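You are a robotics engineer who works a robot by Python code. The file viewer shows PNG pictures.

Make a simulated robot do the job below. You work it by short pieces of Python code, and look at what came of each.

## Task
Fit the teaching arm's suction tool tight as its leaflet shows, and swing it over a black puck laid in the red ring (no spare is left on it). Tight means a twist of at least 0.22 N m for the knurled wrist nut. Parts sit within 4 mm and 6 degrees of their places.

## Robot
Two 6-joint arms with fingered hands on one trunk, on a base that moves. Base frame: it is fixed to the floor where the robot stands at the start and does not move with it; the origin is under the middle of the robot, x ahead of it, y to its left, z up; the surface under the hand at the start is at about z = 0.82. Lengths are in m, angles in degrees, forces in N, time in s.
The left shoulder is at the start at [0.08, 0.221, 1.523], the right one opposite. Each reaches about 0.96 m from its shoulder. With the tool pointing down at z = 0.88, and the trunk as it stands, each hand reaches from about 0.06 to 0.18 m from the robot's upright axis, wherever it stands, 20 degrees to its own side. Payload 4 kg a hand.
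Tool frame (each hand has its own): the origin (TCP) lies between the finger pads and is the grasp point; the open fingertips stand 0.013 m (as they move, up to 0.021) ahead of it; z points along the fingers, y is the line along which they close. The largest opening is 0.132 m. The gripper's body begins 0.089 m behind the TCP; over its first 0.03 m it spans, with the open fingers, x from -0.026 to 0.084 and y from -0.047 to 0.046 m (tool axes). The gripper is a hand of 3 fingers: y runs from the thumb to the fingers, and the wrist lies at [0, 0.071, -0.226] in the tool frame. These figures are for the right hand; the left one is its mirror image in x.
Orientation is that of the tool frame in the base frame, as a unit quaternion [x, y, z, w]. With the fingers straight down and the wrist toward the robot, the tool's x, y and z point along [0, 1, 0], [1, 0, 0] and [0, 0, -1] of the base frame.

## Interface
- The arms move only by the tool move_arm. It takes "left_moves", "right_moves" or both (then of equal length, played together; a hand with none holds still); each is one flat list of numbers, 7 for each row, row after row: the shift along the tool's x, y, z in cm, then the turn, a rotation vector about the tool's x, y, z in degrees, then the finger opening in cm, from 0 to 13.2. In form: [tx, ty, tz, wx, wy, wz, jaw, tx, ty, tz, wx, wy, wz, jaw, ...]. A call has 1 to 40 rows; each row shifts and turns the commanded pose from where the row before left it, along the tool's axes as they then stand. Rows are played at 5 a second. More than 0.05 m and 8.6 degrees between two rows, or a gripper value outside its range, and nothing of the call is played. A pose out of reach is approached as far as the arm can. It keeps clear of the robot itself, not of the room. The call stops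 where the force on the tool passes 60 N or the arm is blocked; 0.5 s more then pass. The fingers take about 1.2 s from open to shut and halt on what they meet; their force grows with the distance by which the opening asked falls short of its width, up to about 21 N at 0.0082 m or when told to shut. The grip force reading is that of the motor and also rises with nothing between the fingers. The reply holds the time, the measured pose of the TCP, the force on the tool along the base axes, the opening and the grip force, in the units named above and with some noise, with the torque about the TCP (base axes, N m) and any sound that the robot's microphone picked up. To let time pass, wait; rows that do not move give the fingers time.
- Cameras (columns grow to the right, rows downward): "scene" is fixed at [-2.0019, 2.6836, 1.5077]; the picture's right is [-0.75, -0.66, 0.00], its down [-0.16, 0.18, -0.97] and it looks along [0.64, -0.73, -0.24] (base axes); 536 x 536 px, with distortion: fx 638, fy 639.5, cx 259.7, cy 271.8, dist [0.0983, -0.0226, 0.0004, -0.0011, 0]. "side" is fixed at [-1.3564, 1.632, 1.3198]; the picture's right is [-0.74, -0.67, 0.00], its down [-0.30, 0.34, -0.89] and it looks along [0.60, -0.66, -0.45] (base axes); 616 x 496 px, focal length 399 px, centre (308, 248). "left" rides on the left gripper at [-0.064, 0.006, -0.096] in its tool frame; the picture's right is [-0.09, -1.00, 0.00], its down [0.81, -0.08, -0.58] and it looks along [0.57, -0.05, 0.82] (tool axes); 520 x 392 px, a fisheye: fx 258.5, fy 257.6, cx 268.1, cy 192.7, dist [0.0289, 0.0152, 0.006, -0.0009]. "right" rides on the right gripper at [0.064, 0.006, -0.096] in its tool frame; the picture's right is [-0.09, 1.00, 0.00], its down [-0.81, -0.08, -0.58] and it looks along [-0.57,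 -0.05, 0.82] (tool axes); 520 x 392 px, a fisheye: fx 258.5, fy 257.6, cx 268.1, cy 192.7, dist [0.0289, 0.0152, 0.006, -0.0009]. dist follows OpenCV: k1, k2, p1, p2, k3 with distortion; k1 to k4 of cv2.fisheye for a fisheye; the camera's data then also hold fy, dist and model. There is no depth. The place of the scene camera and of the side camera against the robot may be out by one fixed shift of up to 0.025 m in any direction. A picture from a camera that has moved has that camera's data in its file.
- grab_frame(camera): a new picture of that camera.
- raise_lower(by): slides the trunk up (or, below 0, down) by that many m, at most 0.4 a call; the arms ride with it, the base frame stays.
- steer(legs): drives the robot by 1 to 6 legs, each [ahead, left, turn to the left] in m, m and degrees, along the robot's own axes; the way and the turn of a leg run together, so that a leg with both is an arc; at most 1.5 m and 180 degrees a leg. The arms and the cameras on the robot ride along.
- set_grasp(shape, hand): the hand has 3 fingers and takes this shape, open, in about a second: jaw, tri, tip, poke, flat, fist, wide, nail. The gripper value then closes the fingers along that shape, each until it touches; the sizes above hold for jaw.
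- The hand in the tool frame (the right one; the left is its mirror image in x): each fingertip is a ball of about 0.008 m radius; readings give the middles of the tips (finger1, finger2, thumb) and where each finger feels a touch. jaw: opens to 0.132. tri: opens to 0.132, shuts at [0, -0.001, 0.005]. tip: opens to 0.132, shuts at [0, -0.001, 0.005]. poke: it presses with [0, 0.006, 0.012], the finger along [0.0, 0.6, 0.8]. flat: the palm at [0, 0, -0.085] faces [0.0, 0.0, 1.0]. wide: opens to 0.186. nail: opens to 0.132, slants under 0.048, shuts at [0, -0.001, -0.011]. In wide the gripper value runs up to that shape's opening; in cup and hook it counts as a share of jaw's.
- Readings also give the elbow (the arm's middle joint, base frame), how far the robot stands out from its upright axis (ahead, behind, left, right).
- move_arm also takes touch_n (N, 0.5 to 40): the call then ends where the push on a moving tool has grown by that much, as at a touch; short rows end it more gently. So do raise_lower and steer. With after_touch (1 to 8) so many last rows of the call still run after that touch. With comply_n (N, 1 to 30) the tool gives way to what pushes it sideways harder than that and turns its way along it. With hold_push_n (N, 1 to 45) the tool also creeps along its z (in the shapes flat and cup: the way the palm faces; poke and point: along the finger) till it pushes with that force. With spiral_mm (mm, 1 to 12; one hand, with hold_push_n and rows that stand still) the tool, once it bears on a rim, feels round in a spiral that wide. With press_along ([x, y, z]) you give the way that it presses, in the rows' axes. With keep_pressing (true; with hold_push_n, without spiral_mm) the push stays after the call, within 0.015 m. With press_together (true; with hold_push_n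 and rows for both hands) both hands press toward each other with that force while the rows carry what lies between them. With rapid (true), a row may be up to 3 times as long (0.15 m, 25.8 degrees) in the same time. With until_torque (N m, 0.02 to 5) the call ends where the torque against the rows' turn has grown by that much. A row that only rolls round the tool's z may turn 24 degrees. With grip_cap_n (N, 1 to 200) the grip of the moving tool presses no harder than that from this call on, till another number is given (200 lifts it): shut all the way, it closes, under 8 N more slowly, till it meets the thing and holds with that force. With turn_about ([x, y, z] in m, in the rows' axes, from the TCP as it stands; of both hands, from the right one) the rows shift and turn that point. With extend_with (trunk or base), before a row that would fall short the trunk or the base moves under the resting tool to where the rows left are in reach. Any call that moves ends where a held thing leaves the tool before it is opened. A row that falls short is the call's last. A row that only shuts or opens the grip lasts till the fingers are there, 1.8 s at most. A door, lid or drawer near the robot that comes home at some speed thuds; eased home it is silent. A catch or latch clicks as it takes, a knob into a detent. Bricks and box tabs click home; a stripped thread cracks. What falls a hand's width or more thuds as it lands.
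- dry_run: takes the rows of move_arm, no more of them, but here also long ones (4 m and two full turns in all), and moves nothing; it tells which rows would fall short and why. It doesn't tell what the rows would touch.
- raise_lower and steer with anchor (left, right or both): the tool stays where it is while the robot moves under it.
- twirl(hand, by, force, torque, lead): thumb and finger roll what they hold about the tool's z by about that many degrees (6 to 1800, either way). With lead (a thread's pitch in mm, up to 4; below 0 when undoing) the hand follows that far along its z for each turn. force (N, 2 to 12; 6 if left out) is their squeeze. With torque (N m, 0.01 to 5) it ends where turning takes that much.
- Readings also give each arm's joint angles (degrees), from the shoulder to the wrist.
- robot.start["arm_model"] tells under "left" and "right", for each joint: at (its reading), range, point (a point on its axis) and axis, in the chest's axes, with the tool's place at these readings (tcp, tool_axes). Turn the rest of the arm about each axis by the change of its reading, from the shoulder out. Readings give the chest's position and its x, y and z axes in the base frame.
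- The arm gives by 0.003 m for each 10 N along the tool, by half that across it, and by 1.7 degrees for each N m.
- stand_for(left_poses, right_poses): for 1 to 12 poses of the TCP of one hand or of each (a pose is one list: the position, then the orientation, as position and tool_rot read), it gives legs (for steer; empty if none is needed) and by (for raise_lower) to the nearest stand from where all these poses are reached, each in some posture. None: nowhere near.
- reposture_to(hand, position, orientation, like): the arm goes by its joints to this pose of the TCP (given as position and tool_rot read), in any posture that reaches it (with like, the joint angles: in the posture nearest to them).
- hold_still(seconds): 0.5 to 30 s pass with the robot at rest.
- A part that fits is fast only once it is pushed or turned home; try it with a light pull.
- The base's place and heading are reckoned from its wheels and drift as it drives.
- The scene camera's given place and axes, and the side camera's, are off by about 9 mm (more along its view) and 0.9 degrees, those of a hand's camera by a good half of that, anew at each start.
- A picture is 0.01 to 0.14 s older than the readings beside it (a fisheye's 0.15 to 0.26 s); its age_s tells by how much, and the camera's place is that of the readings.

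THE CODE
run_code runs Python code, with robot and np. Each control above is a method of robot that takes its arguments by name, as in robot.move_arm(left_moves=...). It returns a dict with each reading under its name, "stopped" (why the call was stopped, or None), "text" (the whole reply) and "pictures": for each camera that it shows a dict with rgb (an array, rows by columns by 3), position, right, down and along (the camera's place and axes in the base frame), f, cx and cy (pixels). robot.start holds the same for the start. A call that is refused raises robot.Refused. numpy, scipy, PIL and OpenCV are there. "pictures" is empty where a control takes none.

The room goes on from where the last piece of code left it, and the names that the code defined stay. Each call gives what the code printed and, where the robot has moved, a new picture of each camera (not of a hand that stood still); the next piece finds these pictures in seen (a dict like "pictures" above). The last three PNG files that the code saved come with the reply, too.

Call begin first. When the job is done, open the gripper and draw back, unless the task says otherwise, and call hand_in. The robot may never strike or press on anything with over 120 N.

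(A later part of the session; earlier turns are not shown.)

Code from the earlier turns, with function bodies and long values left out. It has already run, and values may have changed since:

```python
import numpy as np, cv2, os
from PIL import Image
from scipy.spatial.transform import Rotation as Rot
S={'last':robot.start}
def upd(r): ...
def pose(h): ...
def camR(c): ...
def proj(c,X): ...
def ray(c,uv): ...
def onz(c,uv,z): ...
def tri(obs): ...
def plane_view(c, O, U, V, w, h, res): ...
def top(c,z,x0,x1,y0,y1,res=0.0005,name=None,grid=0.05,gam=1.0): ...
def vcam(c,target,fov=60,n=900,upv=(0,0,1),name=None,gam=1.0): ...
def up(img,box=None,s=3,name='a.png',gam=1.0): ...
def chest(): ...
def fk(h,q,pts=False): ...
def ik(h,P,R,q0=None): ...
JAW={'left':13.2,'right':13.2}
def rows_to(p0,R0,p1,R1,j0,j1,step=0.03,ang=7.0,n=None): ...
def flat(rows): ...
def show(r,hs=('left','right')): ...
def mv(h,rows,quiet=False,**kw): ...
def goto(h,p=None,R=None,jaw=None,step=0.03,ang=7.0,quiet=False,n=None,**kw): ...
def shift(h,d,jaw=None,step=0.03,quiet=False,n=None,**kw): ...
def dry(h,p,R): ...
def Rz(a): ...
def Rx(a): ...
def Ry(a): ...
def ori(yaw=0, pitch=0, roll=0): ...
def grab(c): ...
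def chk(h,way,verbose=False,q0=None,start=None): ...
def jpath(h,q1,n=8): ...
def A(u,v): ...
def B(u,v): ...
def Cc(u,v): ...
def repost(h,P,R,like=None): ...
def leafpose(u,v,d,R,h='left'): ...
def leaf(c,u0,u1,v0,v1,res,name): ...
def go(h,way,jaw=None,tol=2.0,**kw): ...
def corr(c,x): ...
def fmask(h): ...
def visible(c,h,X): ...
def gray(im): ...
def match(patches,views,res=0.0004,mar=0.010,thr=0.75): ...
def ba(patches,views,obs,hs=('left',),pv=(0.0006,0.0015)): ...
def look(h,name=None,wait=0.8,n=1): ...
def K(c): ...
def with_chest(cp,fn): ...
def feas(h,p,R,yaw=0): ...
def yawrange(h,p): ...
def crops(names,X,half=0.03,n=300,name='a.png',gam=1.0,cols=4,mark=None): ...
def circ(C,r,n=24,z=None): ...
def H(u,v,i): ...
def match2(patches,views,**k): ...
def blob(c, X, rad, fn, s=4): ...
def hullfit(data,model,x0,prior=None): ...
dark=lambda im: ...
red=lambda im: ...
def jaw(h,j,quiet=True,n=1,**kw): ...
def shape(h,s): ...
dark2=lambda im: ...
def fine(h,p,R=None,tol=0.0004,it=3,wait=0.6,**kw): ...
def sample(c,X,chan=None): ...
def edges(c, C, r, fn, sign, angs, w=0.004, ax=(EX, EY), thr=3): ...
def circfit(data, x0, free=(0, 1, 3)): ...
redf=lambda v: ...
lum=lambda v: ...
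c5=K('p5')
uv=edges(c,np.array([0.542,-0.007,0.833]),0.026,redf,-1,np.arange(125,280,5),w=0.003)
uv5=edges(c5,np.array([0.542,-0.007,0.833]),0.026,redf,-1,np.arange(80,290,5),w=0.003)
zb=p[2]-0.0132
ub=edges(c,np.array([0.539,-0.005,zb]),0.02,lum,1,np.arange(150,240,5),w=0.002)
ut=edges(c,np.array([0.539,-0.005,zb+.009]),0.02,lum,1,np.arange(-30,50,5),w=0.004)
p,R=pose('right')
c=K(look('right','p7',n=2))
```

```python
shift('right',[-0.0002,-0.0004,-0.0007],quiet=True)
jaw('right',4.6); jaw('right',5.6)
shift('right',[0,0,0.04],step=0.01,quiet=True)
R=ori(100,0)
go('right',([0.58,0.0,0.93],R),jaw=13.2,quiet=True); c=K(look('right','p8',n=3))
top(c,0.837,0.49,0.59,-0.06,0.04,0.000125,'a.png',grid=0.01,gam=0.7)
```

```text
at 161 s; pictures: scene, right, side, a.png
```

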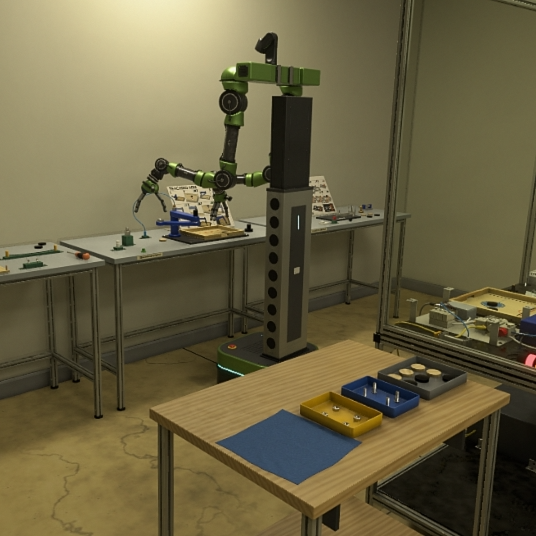

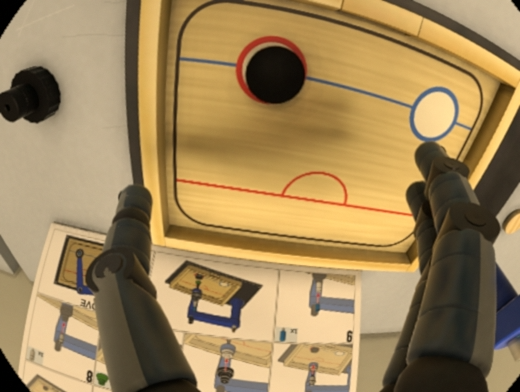

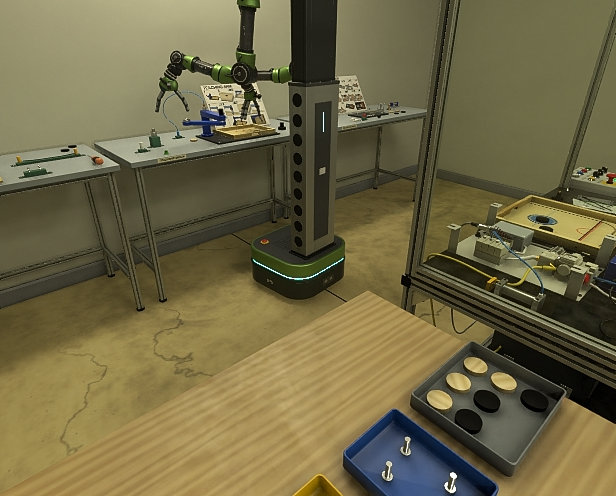

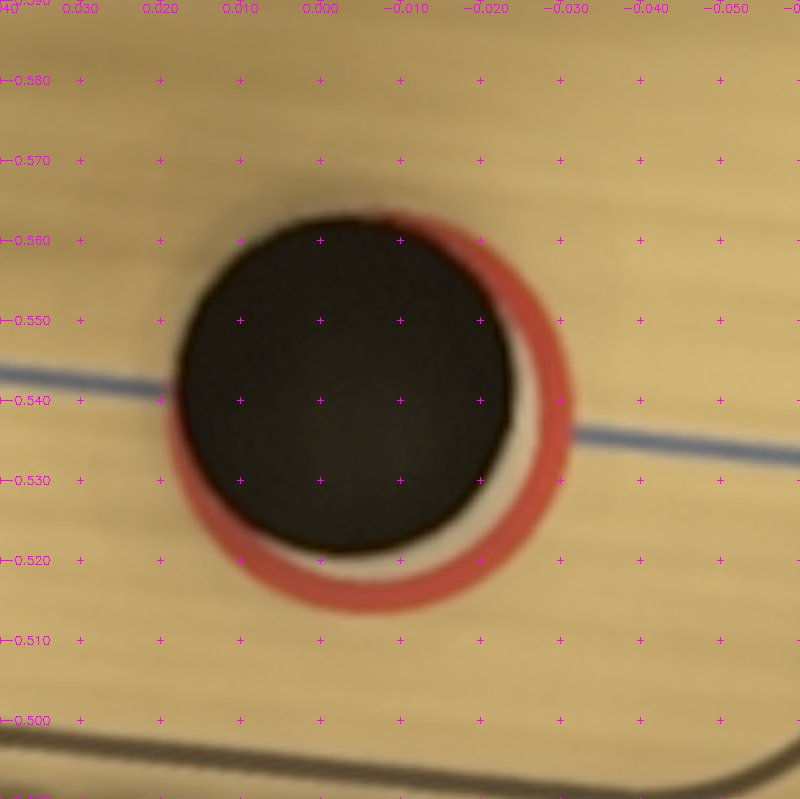

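```python
def puck_ring(c,P0=(0.5405,-0.004),R0=(0.5387,-0.0063),ar=np.arange(0,360,6)):
    q=blob(c,np.r_[P0,0.842],0.03,lambda im:55-im[...,0])
    x,e=hullfit([(c,q)],lambda x:np.vstack([circ([x[0],x[1],0.837],x[2],72),circ([x[0],x[1],0.846],x[2],72)]),[*P0,0.02])
    uv=edges(c,np.r_[R0,0.837],0.0255,redf,-1,ar,w=0.003,thr=25)
    y,e2,n=circfit([(c,uv)],[*R0,0.837,0.0255],(0,1,3))
    print('puck',x,e,'ring',y,e2,n,'offset mm',(x[:2]-y[:2])*1000); return x,y
x,y=puck_ring(c,ar=np.arange(130,330,5))
R=ori(100,0)@Rx(-1.2)
go('right',(np.r_[x[:2],0.875]-R@[0,0.0013,0],R),jaw=5.6,quiet=True)
fine('right',np.r_[x[:2]+[0.0005,0],0.8525]-R@[0,0.0013,0],R,step=0.01)
r=mv('right',[[0,0,0,0,0,0,0]],grip_cap_n=1.5)
c=K(look('right','p9',n=2)); show(S['last'],('right',))
up(c,(190,100,380,260),5,'a.png',gam=0.6)
```

```text
puck [ 0.5405 -0.0034  0.0203] [0.16] ring [ 0.5385 -0.0063  0.837   0.0252] 0.06 40 offset mm [2.0218 2.8488]
t=167.1 stopped=None
 right p=[0.5423, -0.0053, 0.8529] q=[-0.087, 0.996, 0.01, 0.0] F=[-0.4, -0.4, 0.0] T=[-0.04, 0.02, -0.02] open=0.0341 grip=1.5 J=[-31.0, 3.7, 0.0, 72.3, -35.9, -91.6, -64.8]
 extra: {'left_mean force': [0.37, 0.23, 0.02], 'right_mean force': [0.07, -0.09, 0.23], 'right_touch': [[0.0097, 0.0183, 0.006], [-0.0097, 0.0193, 0.0059], [-0.0005, -0.02, 0.0051]], "right joints allow a turn about the tool's z of": [250.0, -90.0]}
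t=167.9 stopped=None
 right p=[0.5423, -0.0055, 0.8528] q=[-0.087, 0.996, 0.01, 0.0] F=[0.4, 0.3, 1.0] T=[-0.03, 0.0, -0.03] open=0.0348 grip=1.6 J=[-30.9, 3.7, 0.0, 72.3, -35.9, -91.6, -64.8]
 extra: {'left_mean force': [-0.19, 0.1, 0.16], 'right_mean force': [-0.04, 0.08, 0.63], 'right_touch': [[0.0096, 0.0204, 0.0058], [-0.008, 0.0203, 0.0062], [-0.0001, -0.019, 0.0055]]}
at 168 s; pictures: scene, right, side, a.png
```

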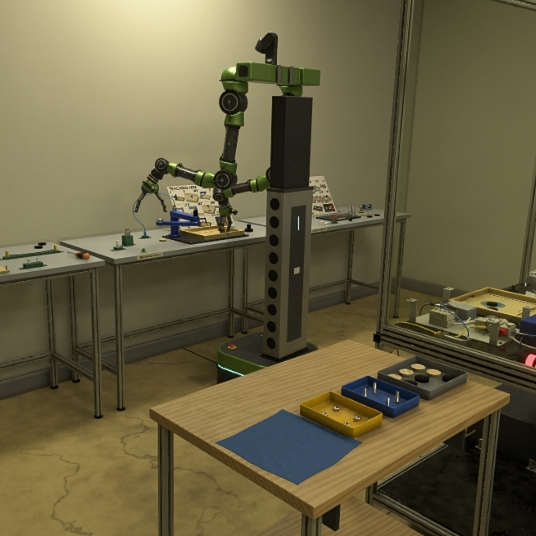

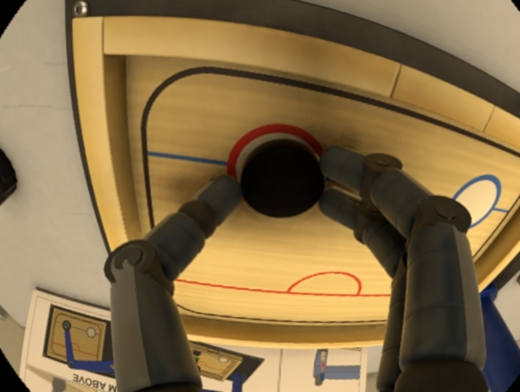

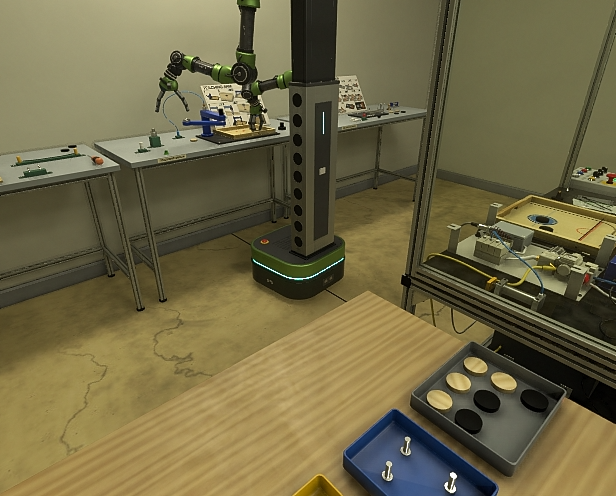

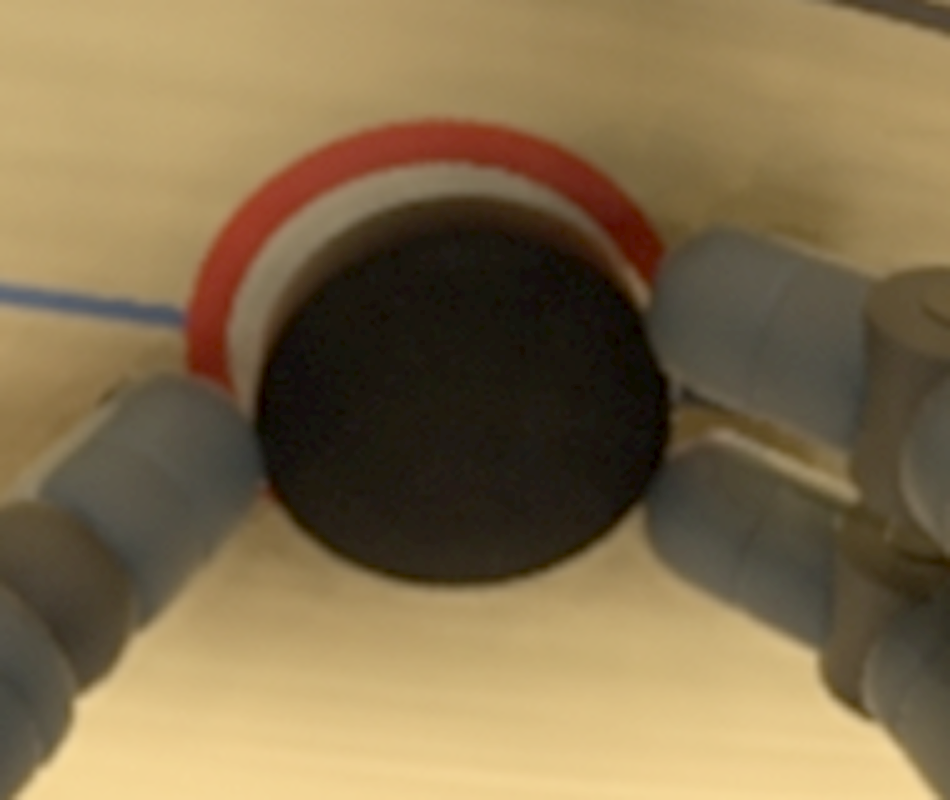

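```python
p,R=pose('right')
fine('right',p+[-0.0020,-0.0024,0],R,it=2,step=0.001)
c=K(look('right','p10',n=2)); print(pose('right')[0])
jaw('right',4.2); jaw('right',5.4)
c2=K(look('right','p11',n=2)); print(pose('right')[0])
Image.fromarray(np.hstack([up(k,(200,100,370,250),4,None,gam=0.6) for k in(c,c2)])).save('a.png')
shift('right',[0,0,0.04],step=0.01,quiet=True)
go('right',([0.595,0.003,0.93],ori(100,0)),jaw=13.2,quiet=True); c=K(look('right','p12',n=3))
top(c,0.837,0.49,0.59,-0.06,0.04,0.000125,'b.png',grid=0.01,gam=0.7)
x,y=puck_ring(c,P0=(0.5387,-0.006))
```

```text
[ 0.5432 -0.0078  0.8524]
[ 0.5431 -0.0078  0.8522]
puck [ 0.5413 -0.0074  0.0201] [0.09] ring [ 0.5383 -0.0068  0.837   0.0253] 0.09 51 offset mm [ 2.9851 -0.5431]
at 179 s; pictures: scene, right, side, a.png, b.png
```

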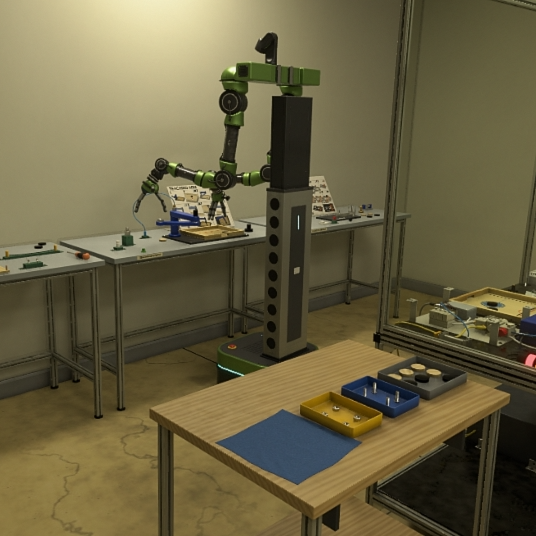

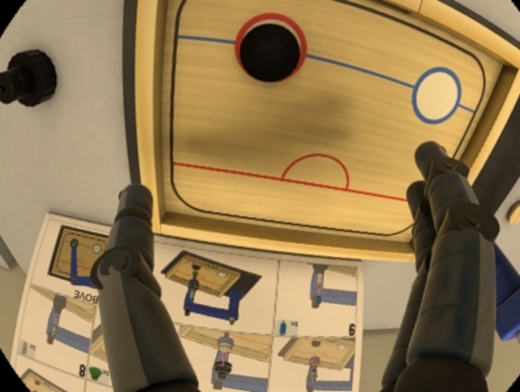

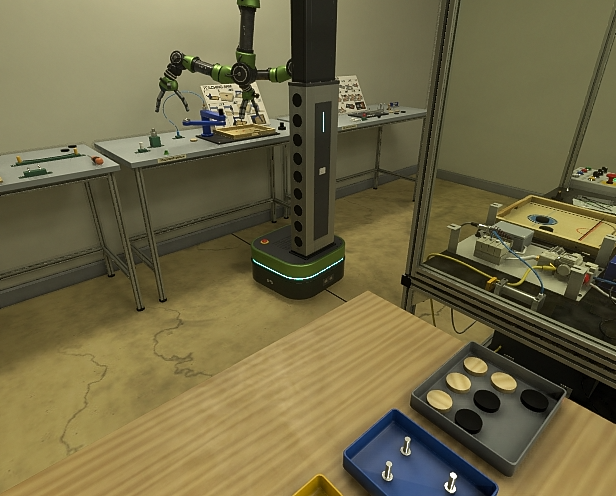

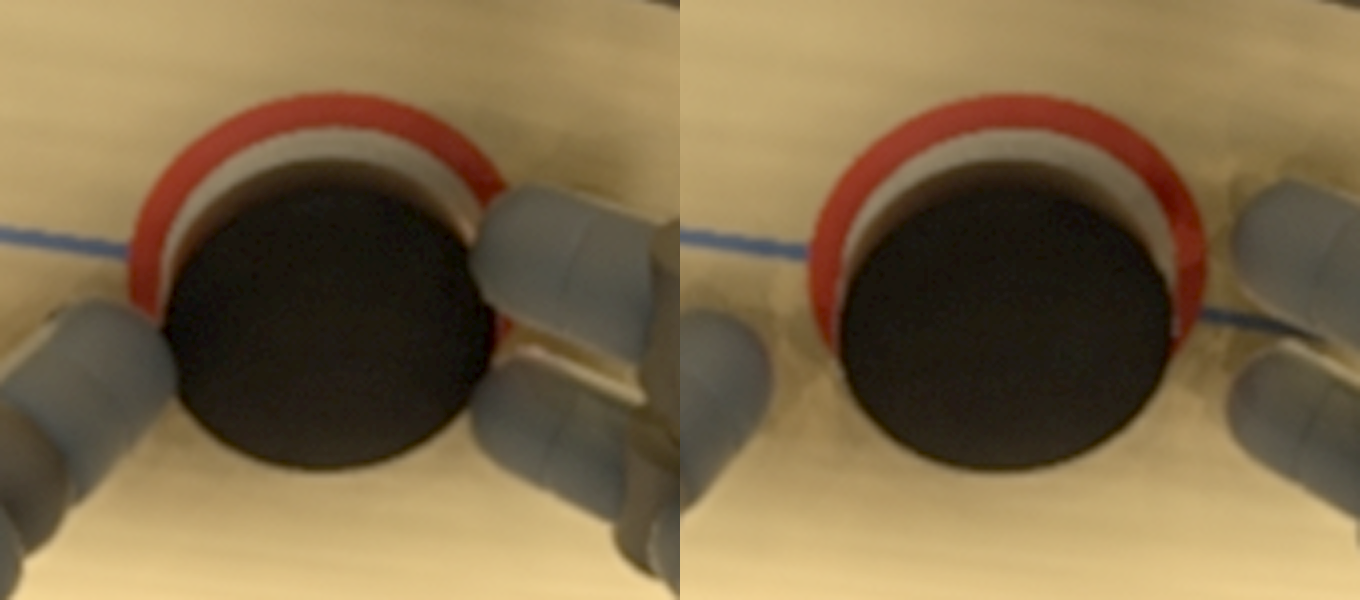

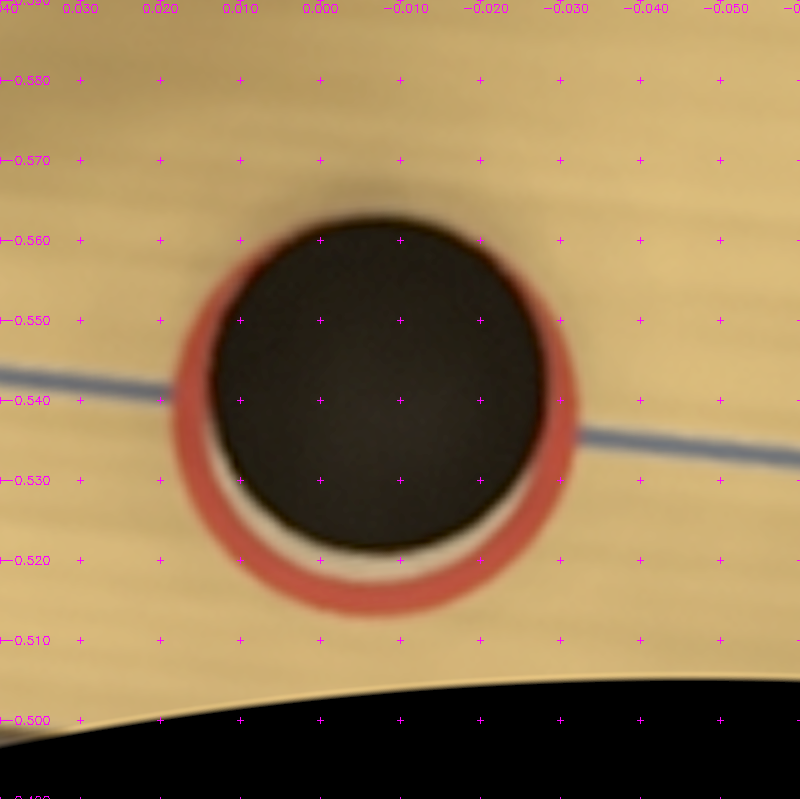

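```python
go('right',([0.541,-0.008,0.885],ori(100,0)),quiet=True)
def raw(h,d,n=1,quiet=True,**kw):
    p0,R0=pose(h); return mv(h,[list(R0.T@np.array(d)*100/n)+[0,0,0,JAW[h]]]*n,quiet,**kw)
upd(robot.hold_still(seconds=1.0)); p0=pose('right')[0]; print(p0,S['last']['chest position'])
cum=np.zeros(3)
for d in[(0,0,0),(-.002,0,0),(-.002,0,0),(-.001,0,0),(.001,0,0),(.002,0,0),(.002,0,0),(0,0,0),(0,.002,0),(0,-.002,0),(0,0,-.002),(0,0,.002)]:
    cum+=d; r=raw('right',d); a=pose('right')[0]; upd(robot.hold_still(seconds=0.6)); b=pose('right')[0]
    print(cum*1000,(a-p0)*1000,(b-p0)*1000,S['last']['chest position'],S['last']['right_joint angles'])
```

```text
[ 0.5406 -0.0091  0.884 ] [0.1203, 0.0809, 1.5709]
[0. 0. 0.] [0. 0. 0.] [0. 0. 0.] [0.1202, 0.0808, 1.5709] [-31.0, 2.0, 0.0, 79.6, -37.0, -96.7, -68.2]
[-2.  0.  0.] [-1.8 -0.2 -0.7] [-1.8 -0.5 -0.8] [0.1202, 0.0809, 1.5709] [-31.2, 1.8, 0.0, 79.7, -36.9, -96.7, -67.9]
[-4.  0.  0.] [-3.1 -0.5 -0.5] [-3.3 -0.4 -0.6] [0.1202, 0.0809, 1.5709] [-31.4, 1.6, 0.0, 79.7, -36.9, -96.7, -67.8]
[-5.  0.  0.] [-4.6  1.6 -2. ] [-4.5  1.6 -1.6] [0.1202, 0.0809, 1.5709] [-31.4, 1.5, 0.0, 79.9, -36.9, -96.7, -67.7]
[-4.  0.  0.] [-2.7 -0.4 -0.3] [-2.5 -0.5 -0.2] [0.1202, 0.0809, 1.5709] [-31.3, 1.5, 0.0, 80.0, -36.9, -96.7, -67.9]
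[-2.  0.  0.] [-1.4 -1.2 -1.3] [-1.1 -1.1 -0.8] [0.1202, 0.0808, 1.5709] [-31.1, 1.8, 0.0, 79.7, -37.0, -96.6, -68.0]
[0. 0. 0.] [ 1.1 -1.2 -0.4] [ 1.2 -1.2 -0.3] [0.1202, 0.0809, 1.5709] [-30.9, 2.1, 0.0, 79.3, -37.0, -96.4, -68.2]
[0. 0. 0.] [ 1.3 -1.1 -0.3] [ 1.2 -1.2 -0.4] [0.1202, 0.0808, 1.5709] [-30.9, 2.1, 0.0, 79.3, -37.0, -96.4, -68.2]
[0. 2. 0.] [ 0.8  2.6 -2.1] [ 0.9  2.7 -2.2] [0.1202, 0.0809, 1.5709] [-31.3, 2.4, 0.0, 78.8, -36.9, -96.5, -67.7]
[0. 0. 0.] [ 1.2  0.6 -0.9] [ 1.2  0.5 -0.9] [0.1202, 0.0809, 1.5709] [-31.0, 2.3, 0.0, 79.0, -37.0, -96.4, -68.0]
[ 0.  0. -2.] [ 1.8 -1.3 -3.3] [ 1.7 -1.3 -3.5] [0.1202, 0.0809, 1.5709] [-30.9, 2.2, 0.0, 78.8, -37.0, -96.2, -67.9]
[0. 0. 0.] [ 1.8 -0.7 -1.8] [ 1.7 -0.8 -1.7] [0.1202, 0.0809, 1.5709] [-30.9, 2.2, 0.0, 79.1, -37.0, -96.4, -68.1]
at 194 s; pictures: scene, right, side
```

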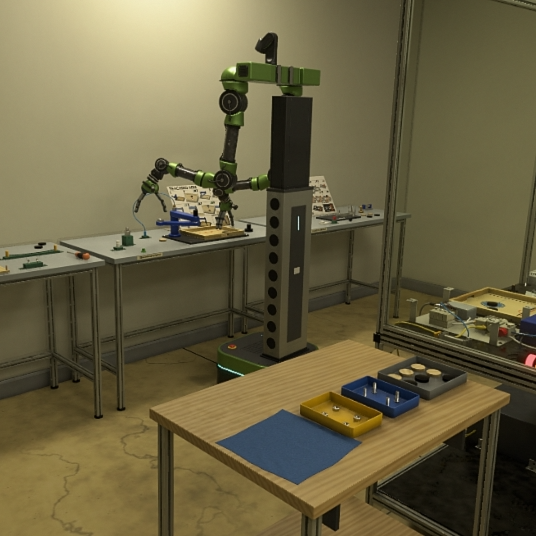

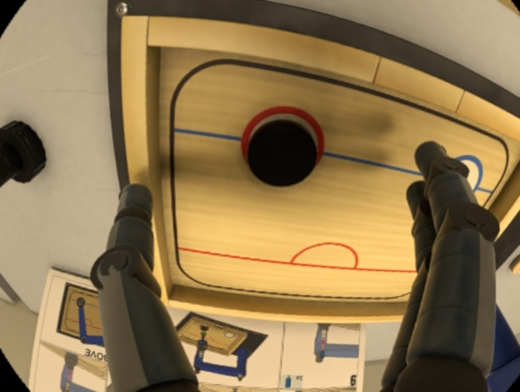

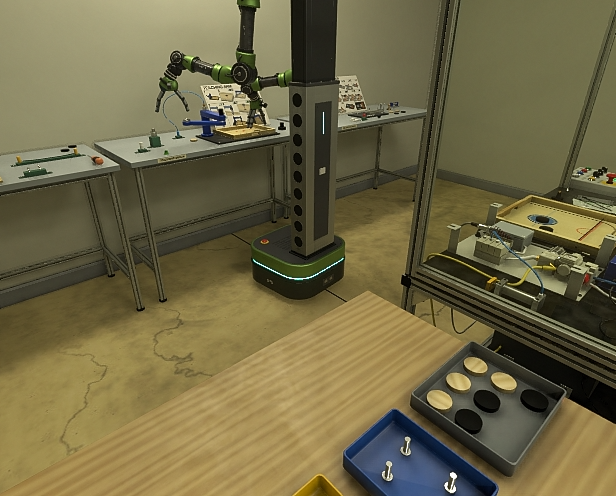

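```python
p0=pose('right')[0]; prev=p0
for d,n in[((-.0002,0,0),1),((-.0002,0,0),1),((-.0002,0,0),1),((-.0005,0,0),1),((-.0005,0,0),1),((0,.0005,0),1),((0,.0005,0),1),((.001,0,0),5),((.001,0,0),5),((0,-.001,0),10),((-.001,0,0),10),((0,0,.002),10),((0,0,.002),20)]:
    r=raw('right',d,n); upd(robot.hold_still(seconds=0.5)); b=pose('right')[0]
    print(np.array(d)*1000,n,(b-prev)*1000,'err',(b-prev-d)*1000); prev=b
```

```text
[-0.2  0.   0. ] 1 [-1.2  0.   1.7] err [-1.   0.   1.7]
[-0.2  0.   0. ] 1 [-0.1 -0.1  0. ] err [ 0.1 -0.1  0. ]
[-0.2  0.   0. ] 1 [-1.2 -0.6 -0.6] err [-1.  -0.6 -0.6]
[-0.5  0.   0. ] 1 [ 0.7  0.2 -0.9] err [ 1.2  0.2 -0.9]
[-0.5  0.   0. ] 1 [0.  0.1 0. ] err [0.5 0.1 0. ]
[0.  0.5 0. ] 1 [-0.6  1.7  0. ] err [-0.6  1.2  0. ]
[0.  0.5 0. ] 1 [-1.8  0.3  1. ] err [-1.8 -0.2  1. ]
[1. 0. 0.] 5 [ 2.9  0.1 -0.6] err [ 1.9  0.1 -0.6]
[1. 0. 0.] 5 [ 1.8 -0.1  0.5] err [ 0.8 -0.1  0.5]
[ 0. -1.  0.] 10 [-0.7 -0.8  0.5] err [-0.7  0.2  0.5]
[-1.  0.  0.] 10 [-1.5 -0.2 -0.7] err [-0.5 -0.2 -0.7]
[0. 0. 2.] 10 [0.8 1.4 2.1] err [0.8 1.4 0.1]
[0. 0. 2.] 20 [-1.8 -1.7  1. ] err [-1.8 -1.7 -1. ]
at 217 s; pictures: scene, right, side
```

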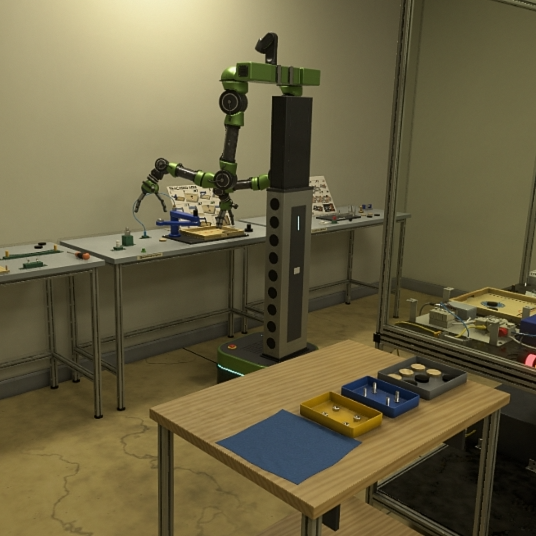

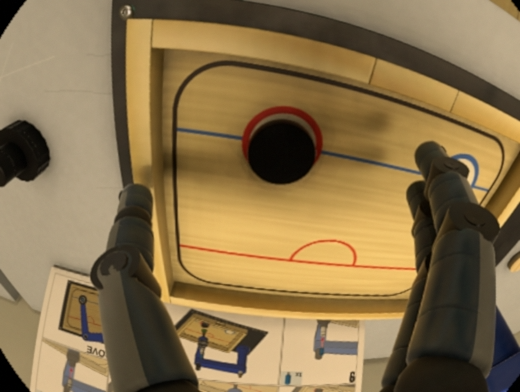

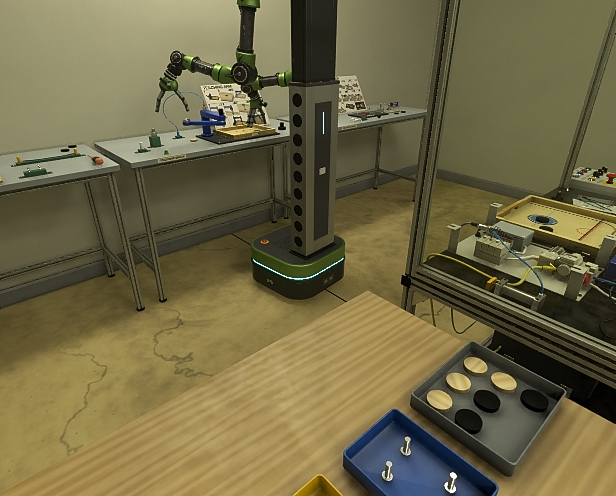

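```python
def fine(h,p,R=None,tol=0.0006,tolz=0.0012,it=12,wait=0.5,first=True,step=0.01,verbose=False,**kw):
    p=np.array(p,float)
    if first:
        r=goto(h,p,R,quiet=True,step=step,**kw)
        if r['stopped']: return pose(h)
    for i in range(it):
        upd(robot.hold_still(seconds=wait)); p0,R0=pose(h); Rr=R0 if R is None else R; e=p-p0; rv=Rot.from_matrix(R0.T@Rr).as_rotvec()
        if verbose: print(i,e*1000,np.degrees(rv))
        if np.hypot(*e[:2])<tol and abs(e[2])<tolz and np.degrees(np.linalg.norm(rv))<0.6: break
        if i==it-1: print('fine: left',e*1000); break
        g=max(1/(i+1.5),0.2) if np.linalg.norm(e)<0.004 else 1.0
        r=mv(h,[list(R0.T@e*100*g)+list(np.degrees(rv)*g)+[JAW[h]]],True,**kw)
        if r['stopped']: break
    return pose(h)
R=ori(100,0)@Rx(-1.2)
go('right',([0.5432,-0.0078,0.875],R),jaw=5.6,quiet=True)
fine('right',[0.5432,-0.0078,0.8530],R,tol=0.0015,tolz=0.0008)
r=mv('right',[[0,0,0,0,0,0,0]],grip_cap_n=1.5)
print(fine('right',[0.5402,-0.0073,0.8528],R,tol=0.0006,tolz=0.0015,step=0.001,verbose=True))
c=K(look('right','p10',n=2)); print(pose('right')[0])
up(c,(200,100,370,250),4,'a.png',gam=0.6)
```

```text
t=221.0 stopped=None
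 right p=[0.5424, -0.0076, 0.8535] q=[-0.087, 0.996, 0.009, 0.003] F=[0.1, 0.4, 0.3] T=[0.0, 0.01, -0.03] open=0.0356 grip=2.1 J=[-30.7, 3.4, 0.0, 72.9, -36.1, -91.5, -64.9]
 extra: {'left_mean force': [-0.17, -0.25, -0.04], 'right_mean force': [-0.07, 0.04, 0.18], 'right_touch': [[0.0088, 0.0201, 0.0073], [-0.0095, 0.0191, 0.0074], [-0.0005, -0.0187, 0.0073]], "right joints allow a turn about the tool's z of": [250.0, -90.0]}
0 [0.  0.3 1. ] [ 0.0959 -0.3466 -0.0195]
(array([ 0.5402, -0.0076,  0.8518]), array([[-0.9848, -0.1733, -0.0099],
       [-0.1734,  0.9846,  0.0212],
       [ 0.0061,  0.0226, -0.9997]]))
[ 0.5403 -0.0075  0.8518]
at 223 s; pictures: scene, right, side, a.png
```

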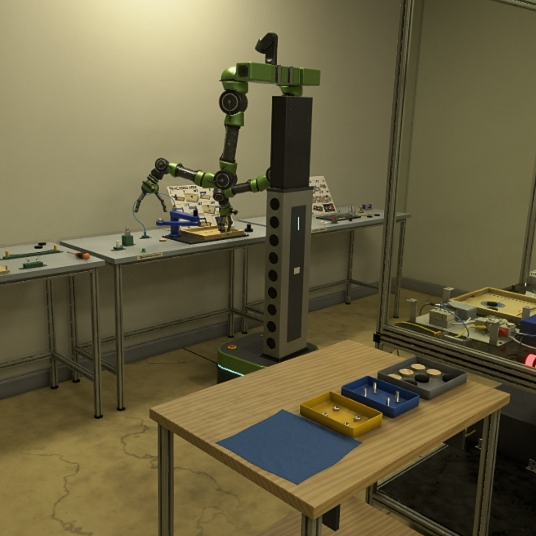

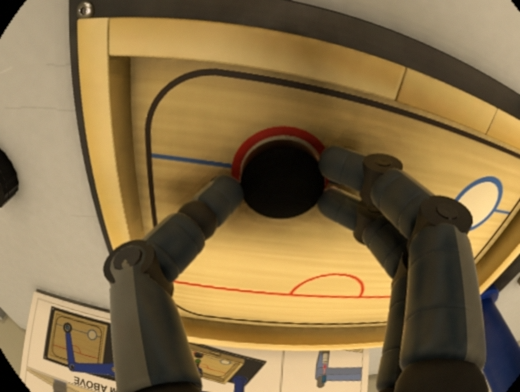

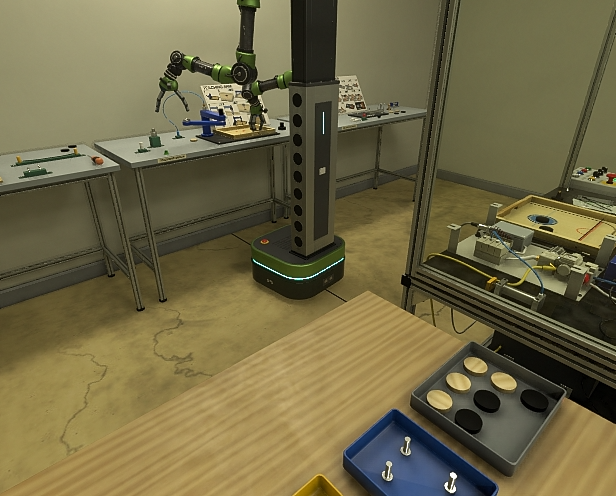

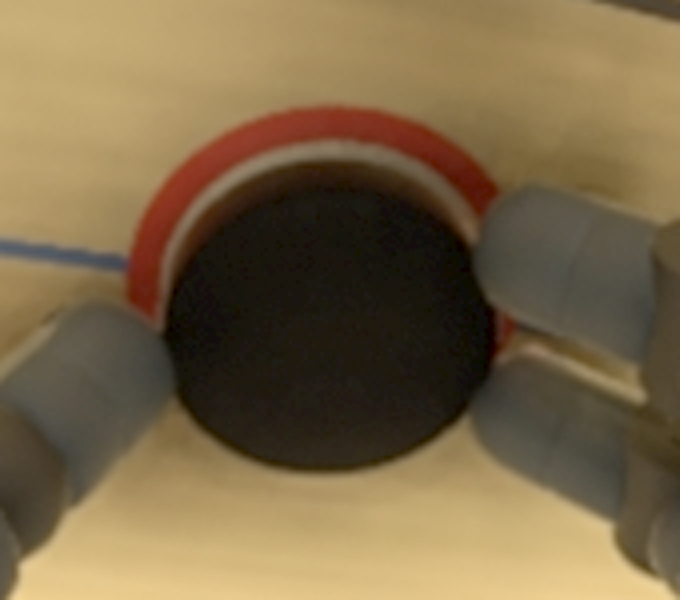

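```python
jaw('right',4.2); jaw('right',5.6)
shift('right',[0,0,0.04],step=0.01,quiet=True)
go('right',([0.60,0.003,0.93],ori(100,0)),jaw=13.2,quiet=True); c=K(look('right','p13',n=3))
top(c,0.837,0.49,0.59,-0.06,0.04,0.000125,'b.png',grid=0.01,gam=0.7)
x,y=puck_ring(c,P0=(0.5387,-0.006))
```

```text
puck [ 0.54   -0.0069  0.02  ] [0.07] ring [ 0.5387 -0.007   0.837   0.0251] 0.06 60 offset mm [1.3179 0.0199]
at 228 s; pictures: scene, right, side, b.png
```

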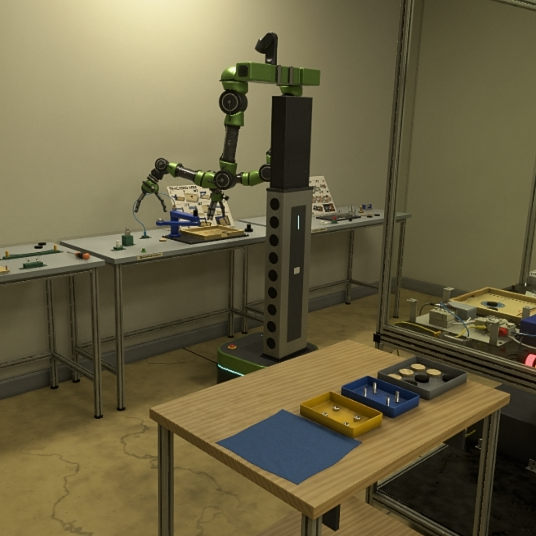

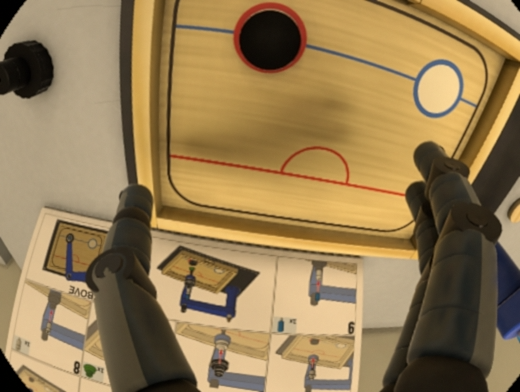

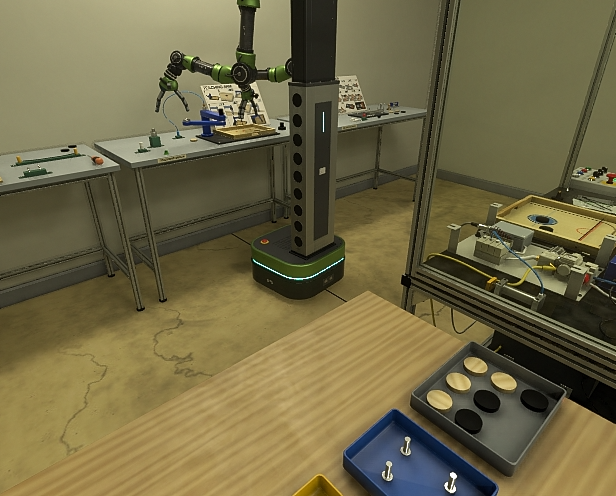

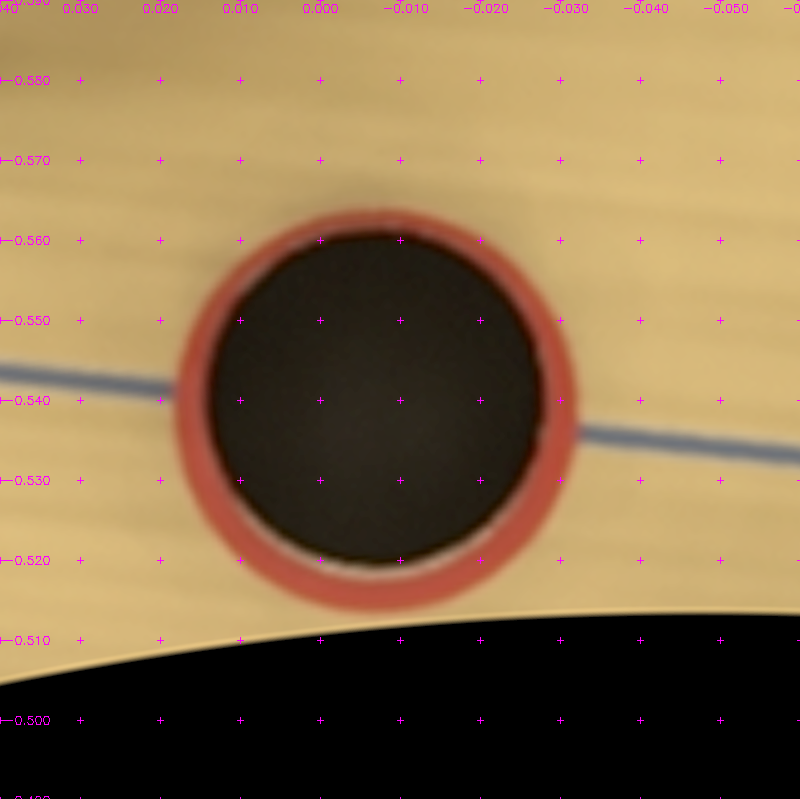

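```python
RING=np.array([0.5386,-0.0068,0.837]); PUCK=np.array([0.540,-0.0069,0.837])
go('right',[([0.58,-0.05,0.98],ori(110,0)),([0.50,-0.33,1.0],ori(110,0))],quiet=True)
ws=[([0.50,0.42,1.09],ori(-125,0)),([0.47,0.28,1.09],ori(-125,0)),([0.54,0.12,1.06],ori(-150,0)),([0.62,0.06,1.0],ori(-100,25)),([0.70,0.05,1.02],ori(-50,50)),([0.62,0.10,1.0],ori(-20,35))]
print(chk('left',ws))
```

```text
[([12.8, -13.9, 0.0, 130.0, -25.6, -84.9, -142.9], 0), ([-18.9, -17.8, 0.0, 133.1, -38.7, -99.6, -118.5], 0), ([-37.6, -2.1, 0.0, 113.5, -36.4, -92.9, -120.6], 0), ([-26.3, 15.1, 0.0, 83.5, -14.7, -102.6, -76.6], 0), ([-20.1, 10.5, 0.0, 87.3, 5.0, -89.2, -29.7], 0), ([-26.5, 2.6, 0.0, 98.0, 0.6, -105.7, 6.5], 0)]
at 232 s; pictures: scene, right, side
```

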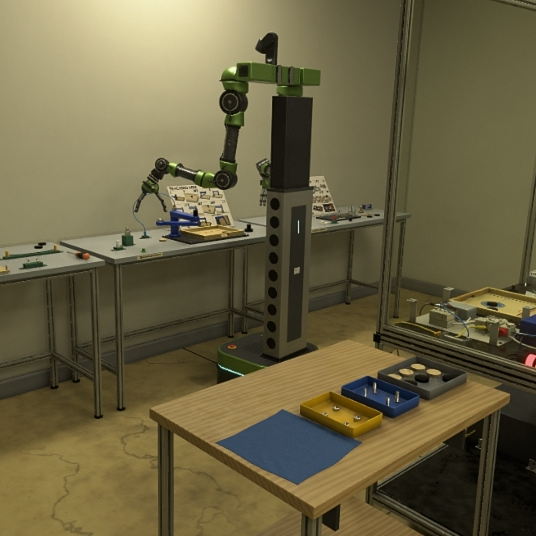

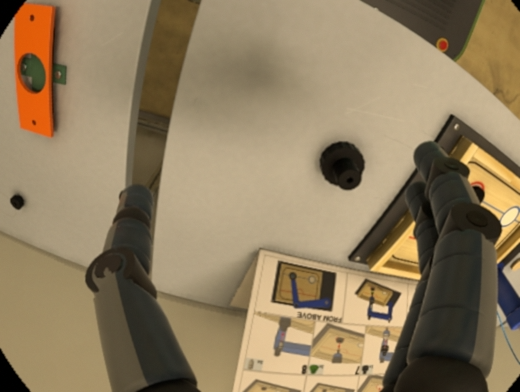

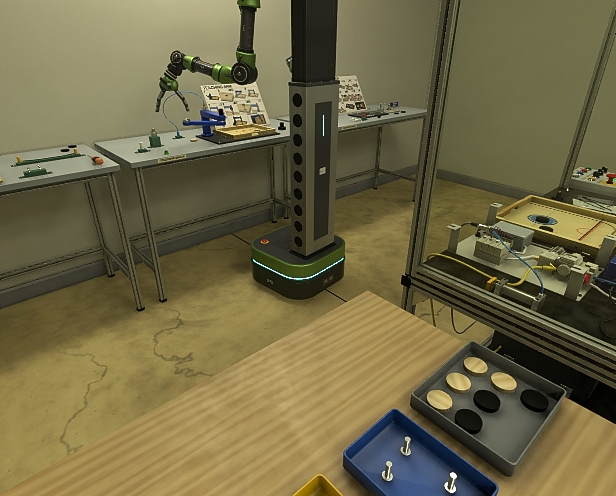

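```python
ims=[]
for i,w in enumerate(ws):
    go('left',w,quiet=True); c=look('left','u%d'%(i+1),n=3); ims.append(up(c,None,1.0,None))
Image.fromarray(np.vstack([np.hstack(ims[:3]),np.hstack(ims[3:6])])).save('a.png')
```

```text
at 249 s; pictures: scene, left, side, a.png
```

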